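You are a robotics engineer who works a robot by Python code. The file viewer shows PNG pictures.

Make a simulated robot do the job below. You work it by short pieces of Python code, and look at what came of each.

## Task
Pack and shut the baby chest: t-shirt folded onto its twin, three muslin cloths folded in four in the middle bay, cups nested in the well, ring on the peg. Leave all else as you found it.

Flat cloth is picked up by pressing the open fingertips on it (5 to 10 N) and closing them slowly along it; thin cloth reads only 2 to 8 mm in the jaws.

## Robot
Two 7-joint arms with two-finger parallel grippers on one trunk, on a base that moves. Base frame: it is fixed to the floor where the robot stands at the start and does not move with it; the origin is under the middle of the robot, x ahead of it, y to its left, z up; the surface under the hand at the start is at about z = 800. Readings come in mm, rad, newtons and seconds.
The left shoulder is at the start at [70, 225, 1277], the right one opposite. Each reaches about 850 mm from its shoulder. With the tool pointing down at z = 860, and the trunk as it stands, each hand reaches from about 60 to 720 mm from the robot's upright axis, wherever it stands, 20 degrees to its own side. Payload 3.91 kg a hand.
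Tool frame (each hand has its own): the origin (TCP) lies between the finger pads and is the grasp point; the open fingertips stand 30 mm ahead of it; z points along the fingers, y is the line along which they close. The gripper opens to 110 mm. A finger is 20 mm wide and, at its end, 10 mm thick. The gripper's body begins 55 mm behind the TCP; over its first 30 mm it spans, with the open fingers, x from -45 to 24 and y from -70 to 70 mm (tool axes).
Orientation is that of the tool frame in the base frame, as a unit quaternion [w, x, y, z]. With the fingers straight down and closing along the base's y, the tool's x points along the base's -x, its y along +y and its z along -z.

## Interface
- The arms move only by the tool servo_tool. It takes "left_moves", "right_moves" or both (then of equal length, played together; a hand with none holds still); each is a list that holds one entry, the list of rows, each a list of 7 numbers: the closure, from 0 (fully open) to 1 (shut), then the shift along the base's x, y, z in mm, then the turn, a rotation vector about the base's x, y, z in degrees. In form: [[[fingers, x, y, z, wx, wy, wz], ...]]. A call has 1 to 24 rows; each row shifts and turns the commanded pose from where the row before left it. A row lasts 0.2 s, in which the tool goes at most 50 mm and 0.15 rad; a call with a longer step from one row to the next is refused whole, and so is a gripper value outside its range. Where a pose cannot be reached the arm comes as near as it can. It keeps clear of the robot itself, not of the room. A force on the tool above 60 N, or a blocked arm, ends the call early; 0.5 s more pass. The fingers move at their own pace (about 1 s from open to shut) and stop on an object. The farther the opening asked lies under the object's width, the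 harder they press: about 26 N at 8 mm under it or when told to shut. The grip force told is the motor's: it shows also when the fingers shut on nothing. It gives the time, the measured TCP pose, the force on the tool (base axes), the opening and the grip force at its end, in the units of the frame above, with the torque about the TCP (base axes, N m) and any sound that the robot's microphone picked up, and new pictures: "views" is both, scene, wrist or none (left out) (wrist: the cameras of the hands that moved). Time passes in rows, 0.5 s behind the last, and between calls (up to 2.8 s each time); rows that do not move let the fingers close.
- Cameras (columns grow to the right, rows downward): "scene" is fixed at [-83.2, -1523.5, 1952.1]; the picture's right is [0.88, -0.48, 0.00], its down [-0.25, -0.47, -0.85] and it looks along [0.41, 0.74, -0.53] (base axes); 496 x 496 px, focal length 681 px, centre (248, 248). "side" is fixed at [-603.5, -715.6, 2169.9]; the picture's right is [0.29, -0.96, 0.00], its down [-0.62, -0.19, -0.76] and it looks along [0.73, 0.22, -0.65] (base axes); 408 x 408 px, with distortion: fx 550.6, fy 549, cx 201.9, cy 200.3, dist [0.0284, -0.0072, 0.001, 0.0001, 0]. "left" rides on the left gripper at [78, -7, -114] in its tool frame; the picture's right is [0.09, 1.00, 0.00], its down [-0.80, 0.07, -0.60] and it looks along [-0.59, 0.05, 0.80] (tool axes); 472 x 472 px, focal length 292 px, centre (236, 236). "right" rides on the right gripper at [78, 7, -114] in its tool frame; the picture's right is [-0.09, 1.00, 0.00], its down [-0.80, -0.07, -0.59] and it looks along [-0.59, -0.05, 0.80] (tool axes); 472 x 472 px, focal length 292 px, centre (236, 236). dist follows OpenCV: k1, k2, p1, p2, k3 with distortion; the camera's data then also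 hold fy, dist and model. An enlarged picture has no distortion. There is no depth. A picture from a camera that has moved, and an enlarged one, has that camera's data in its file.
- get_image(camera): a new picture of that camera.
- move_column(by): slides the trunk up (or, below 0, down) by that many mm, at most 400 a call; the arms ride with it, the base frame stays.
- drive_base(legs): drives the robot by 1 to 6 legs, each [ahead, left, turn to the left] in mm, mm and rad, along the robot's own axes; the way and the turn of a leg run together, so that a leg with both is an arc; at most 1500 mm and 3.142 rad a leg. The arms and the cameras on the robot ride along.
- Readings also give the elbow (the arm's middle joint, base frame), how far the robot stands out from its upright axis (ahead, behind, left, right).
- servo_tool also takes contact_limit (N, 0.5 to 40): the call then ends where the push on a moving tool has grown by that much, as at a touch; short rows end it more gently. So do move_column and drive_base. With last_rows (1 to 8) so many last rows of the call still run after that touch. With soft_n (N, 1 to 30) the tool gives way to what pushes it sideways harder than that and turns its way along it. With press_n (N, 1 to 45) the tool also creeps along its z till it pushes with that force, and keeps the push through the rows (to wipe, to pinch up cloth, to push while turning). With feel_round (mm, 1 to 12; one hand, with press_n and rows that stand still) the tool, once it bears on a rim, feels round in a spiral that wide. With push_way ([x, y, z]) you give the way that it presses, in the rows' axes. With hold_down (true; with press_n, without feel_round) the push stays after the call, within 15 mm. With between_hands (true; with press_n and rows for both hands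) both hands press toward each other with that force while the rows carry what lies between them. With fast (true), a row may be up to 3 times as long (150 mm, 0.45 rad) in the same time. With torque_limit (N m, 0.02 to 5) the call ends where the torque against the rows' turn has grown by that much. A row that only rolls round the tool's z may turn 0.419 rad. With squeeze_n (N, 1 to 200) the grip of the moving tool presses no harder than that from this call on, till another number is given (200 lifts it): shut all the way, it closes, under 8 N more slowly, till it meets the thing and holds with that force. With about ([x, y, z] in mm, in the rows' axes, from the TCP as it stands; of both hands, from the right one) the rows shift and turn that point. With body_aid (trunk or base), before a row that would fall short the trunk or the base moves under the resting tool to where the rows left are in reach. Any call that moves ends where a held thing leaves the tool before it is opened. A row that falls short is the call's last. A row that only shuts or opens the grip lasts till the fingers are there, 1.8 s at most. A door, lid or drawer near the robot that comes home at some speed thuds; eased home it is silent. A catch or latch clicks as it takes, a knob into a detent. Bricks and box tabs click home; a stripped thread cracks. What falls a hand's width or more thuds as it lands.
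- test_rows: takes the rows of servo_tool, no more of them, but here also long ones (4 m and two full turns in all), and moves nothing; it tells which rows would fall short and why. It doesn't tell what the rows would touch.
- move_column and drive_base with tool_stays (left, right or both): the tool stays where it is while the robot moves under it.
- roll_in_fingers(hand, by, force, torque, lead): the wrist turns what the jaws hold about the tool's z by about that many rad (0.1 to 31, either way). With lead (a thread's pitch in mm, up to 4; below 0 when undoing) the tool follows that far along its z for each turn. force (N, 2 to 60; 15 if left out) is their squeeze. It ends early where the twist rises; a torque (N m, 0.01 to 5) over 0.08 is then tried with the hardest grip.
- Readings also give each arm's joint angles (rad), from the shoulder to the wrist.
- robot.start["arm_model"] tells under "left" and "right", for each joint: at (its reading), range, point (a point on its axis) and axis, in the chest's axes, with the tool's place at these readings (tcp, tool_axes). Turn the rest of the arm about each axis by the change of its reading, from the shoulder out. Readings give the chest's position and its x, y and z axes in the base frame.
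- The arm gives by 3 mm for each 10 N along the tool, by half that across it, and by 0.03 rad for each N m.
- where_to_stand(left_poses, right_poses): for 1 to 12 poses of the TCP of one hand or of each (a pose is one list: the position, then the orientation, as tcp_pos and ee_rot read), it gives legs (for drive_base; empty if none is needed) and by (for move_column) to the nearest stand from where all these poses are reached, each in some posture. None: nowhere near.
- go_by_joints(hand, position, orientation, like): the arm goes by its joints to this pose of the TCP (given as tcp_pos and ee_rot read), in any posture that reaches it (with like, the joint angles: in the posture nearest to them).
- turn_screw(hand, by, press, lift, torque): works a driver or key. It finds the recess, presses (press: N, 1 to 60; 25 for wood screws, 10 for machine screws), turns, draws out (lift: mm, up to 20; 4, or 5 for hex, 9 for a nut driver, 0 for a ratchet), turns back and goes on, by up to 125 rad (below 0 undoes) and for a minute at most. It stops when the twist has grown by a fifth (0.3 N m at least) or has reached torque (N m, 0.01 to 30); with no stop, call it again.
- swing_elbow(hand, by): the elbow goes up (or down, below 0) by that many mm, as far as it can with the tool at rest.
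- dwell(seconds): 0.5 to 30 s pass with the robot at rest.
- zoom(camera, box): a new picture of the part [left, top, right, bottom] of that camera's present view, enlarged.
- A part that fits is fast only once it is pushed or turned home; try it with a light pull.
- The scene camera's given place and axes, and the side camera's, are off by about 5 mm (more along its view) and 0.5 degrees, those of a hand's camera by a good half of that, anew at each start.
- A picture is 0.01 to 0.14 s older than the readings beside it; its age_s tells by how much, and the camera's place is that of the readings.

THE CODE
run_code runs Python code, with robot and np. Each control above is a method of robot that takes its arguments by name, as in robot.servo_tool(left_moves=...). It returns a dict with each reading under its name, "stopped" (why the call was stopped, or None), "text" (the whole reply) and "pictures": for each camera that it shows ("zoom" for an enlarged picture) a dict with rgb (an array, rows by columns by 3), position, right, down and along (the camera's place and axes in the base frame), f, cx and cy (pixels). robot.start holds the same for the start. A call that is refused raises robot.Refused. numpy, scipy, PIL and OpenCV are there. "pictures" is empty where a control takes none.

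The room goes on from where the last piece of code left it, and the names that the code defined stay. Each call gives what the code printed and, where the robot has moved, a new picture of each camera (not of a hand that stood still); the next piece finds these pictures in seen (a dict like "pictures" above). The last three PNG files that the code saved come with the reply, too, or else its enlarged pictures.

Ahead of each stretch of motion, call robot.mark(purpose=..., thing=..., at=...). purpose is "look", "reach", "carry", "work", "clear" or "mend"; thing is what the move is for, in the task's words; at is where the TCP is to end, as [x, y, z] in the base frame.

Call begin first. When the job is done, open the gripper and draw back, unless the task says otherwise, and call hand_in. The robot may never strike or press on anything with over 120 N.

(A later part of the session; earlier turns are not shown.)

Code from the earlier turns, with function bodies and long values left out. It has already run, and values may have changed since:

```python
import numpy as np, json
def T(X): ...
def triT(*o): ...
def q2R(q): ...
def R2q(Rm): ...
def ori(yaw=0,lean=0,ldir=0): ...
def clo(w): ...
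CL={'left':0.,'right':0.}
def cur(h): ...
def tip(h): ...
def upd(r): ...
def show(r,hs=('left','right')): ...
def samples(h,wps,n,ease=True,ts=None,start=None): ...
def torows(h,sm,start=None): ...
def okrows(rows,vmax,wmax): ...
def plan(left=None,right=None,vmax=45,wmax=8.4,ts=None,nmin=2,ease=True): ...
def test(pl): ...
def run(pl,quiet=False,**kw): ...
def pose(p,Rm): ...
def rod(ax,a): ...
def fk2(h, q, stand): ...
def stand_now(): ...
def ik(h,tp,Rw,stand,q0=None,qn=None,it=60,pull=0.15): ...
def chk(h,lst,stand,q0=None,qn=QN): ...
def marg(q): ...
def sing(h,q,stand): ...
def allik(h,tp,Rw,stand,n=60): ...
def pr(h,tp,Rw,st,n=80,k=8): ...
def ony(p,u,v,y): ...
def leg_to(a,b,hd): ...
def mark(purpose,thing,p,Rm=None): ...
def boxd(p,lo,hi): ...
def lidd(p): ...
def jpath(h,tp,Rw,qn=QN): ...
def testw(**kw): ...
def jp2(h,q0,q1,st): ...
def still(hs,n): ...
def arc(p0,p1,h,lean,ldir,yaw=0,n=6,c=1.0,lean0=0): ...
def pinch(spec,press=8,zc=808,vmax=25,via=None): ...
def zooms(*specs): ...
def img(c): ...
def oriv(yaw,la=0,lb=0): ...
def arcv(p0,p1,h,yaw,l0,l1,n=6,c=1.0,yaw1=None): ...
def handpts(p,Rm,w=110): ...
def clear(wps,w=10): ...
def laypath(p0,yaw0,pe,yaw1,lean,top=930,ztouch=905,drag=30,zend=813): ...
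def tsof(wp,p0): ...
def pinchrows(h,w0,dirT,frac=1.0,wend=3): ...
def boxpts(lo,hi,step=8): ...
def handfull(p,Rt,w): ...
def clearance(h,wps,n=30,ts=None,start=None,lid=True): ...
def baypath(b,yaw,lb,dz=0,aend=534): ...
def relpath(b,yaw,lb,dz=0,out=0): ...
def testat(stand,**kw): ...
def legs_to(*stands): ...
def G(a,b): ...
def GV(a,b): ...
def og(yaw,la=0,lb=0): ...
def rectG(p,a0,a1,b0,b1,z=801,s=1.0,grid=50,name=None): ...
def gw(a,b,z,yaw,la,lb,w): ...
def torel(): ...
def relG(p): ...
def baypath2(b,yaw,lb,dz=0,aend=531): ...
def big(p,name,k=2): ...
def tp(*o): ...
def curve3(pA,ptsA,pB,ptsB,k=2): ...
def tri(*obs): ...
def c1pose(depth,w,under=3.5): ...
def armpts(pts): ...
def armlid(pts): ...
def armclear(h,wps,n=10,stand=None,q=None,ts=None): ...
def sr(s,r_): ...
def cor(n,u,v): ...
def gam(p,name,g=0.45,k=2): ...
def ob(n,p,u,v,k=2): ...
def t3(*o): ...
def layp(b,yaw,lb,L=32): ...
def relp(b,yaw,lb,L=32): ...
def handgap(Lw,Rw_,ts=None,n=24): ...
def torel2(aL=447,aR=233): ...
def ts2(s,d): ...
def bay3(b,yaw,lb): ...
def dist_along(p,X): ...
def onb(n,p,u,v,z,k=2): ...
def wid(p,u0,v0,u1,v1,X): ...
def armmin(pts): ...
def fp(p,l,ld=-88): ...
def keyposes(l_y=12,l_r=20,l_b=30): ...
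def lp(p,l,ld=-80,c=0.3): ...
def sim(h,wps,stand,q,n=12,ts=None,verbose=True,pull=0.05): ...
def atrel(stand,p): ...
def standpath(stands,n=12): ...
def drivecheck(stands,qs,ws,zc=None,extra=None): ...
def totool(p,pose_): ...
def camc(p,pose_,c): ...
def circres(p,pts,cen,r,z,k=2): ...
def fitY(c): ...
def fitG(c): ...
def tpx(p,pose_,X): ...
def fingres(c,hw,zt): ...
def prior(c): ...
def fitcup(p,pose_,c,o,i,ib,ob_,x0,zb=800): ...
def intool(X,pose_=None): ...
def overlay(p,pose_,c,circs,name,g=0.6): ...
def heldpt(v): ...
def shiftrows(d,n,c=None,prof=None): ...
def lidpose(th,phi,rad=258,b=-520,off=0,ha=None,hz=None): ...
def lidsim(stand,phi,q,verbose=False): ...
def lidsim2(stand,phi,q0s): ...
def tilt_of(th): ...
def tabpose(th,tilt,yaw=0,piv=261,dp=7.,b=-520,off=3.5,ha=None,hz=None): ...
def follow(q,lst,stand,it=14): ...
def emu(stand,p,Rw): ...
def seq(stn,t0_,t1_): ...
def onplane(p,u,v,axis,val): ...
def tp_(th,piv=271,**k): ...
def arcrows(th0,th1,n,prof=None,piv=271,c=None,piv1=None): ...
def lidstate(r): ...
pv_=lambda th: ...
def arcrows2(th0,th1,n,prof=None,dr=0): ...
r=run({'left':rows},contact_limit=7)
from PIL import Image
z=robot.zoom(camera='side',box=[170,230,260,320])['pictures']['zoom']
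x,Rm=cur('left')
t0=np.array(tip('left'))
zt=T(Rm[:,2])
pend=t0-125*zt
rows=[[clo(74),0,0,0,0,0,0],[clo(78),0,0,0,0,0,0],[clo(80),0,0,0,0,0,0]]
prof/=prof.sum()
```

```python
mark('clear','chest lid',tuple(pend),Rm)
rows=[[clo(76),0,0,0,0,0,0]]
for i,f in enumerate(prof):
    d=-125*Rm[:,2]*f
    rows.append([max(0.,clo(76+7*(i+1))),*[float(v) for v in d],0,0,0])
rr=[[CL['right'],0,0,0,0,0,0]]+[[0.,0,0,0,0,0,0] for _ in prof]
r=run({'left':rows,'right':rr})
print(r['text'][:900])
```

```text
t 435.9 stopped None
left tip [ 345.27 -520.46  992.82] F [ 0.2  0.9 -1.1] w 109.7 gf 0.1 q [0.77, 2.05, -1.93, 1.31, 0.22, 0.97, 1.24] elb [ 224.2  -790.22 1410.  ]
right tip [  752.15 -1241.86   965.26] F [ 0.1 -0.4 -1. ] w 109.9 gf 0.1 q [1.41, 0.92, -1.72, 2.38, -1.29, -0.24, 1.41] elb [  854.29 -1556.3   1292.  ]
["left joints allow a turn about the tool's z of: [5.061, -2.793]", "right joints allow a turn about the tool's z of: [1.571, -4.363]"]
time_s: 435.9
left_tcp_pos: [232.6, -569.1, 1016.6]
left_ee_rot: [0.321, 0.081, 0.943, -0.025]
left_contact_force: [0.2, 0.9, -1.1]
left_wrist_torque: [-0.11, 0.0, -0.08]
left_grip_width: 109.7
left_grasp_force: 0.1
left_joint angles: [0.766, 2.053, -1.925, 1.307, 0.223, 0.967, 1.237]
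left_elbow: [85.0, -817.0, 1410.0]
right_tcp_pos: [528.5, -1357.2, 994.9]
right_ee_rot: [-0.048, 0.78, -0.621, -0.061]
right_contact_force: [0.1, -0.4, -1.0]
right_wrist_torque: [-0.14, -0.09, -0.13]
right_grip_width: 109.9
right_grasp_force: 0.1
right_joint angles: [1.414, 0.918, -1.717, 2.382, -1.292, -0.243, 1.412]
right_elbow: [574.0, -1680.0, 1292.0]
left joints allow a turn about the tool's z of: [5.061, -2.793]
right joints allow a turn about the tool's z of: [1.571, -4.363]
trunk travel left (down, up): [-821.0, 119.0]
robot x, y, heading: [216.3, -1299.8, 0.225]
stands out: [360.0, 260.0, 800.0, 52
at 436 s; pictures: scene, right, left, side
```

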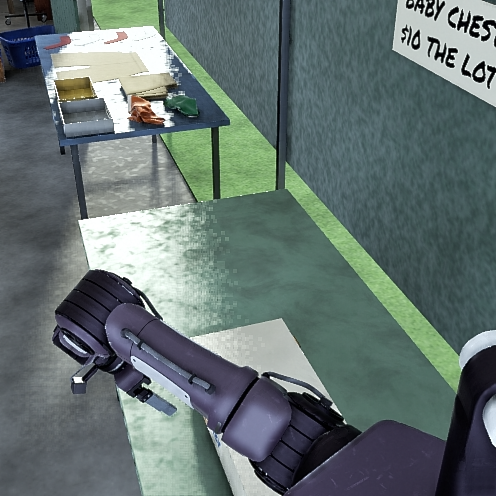

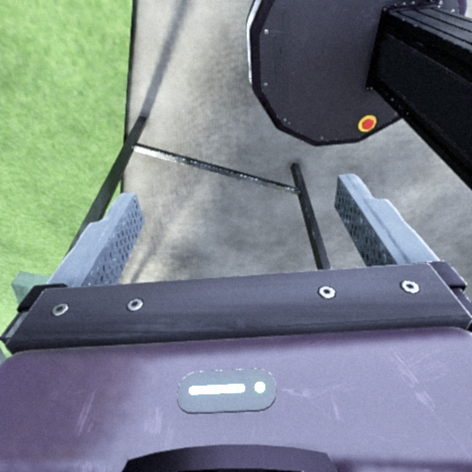

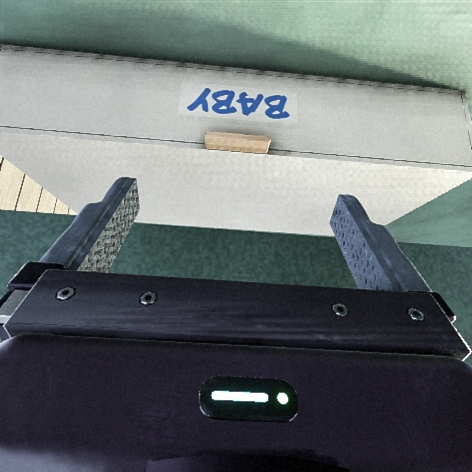

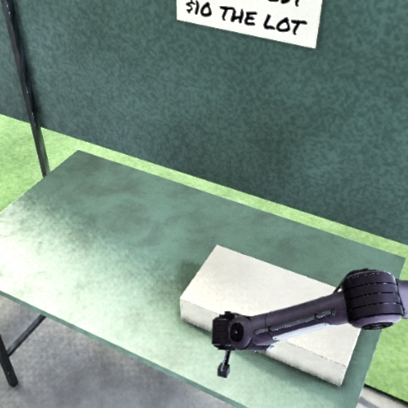

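```python
z=robot.zoom(camera='left',box=[160,70,320,230])['pictures']['zoom'];Image.fromarray(z['rgb']).save('z1.png')
z=robot.zoom(camera='left',box=[352,80,472,200])['pictures']['zoom'];Image.fromarray(z['rgb']).save('z2.png')
z=robot.zoom(camera='side',box=[170,210,400,408])['pictures']['zoom'];Image.fromarray(z['rgb']).save('z3.png')
```

```text
at 436 s; pictures: z1.png, z2.png, z3.png
```

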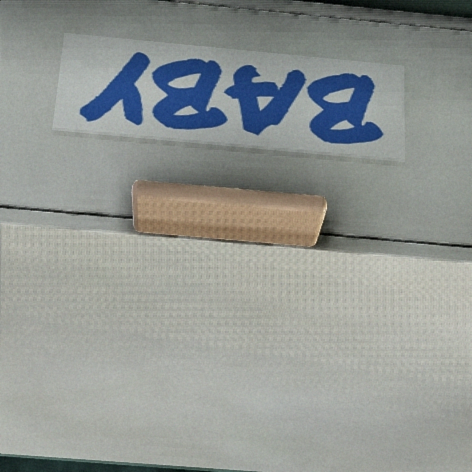

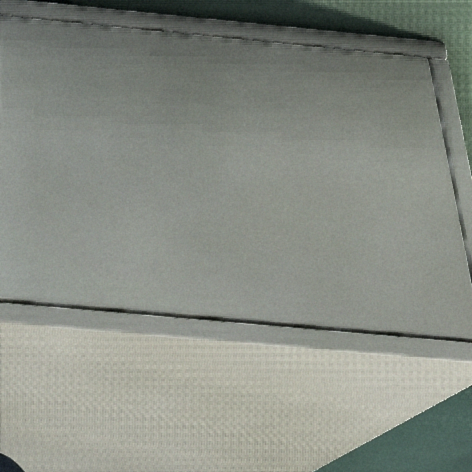

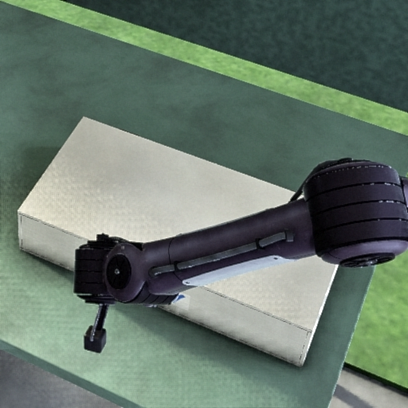

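Request:
hand_in()

```text
Handed in.
```

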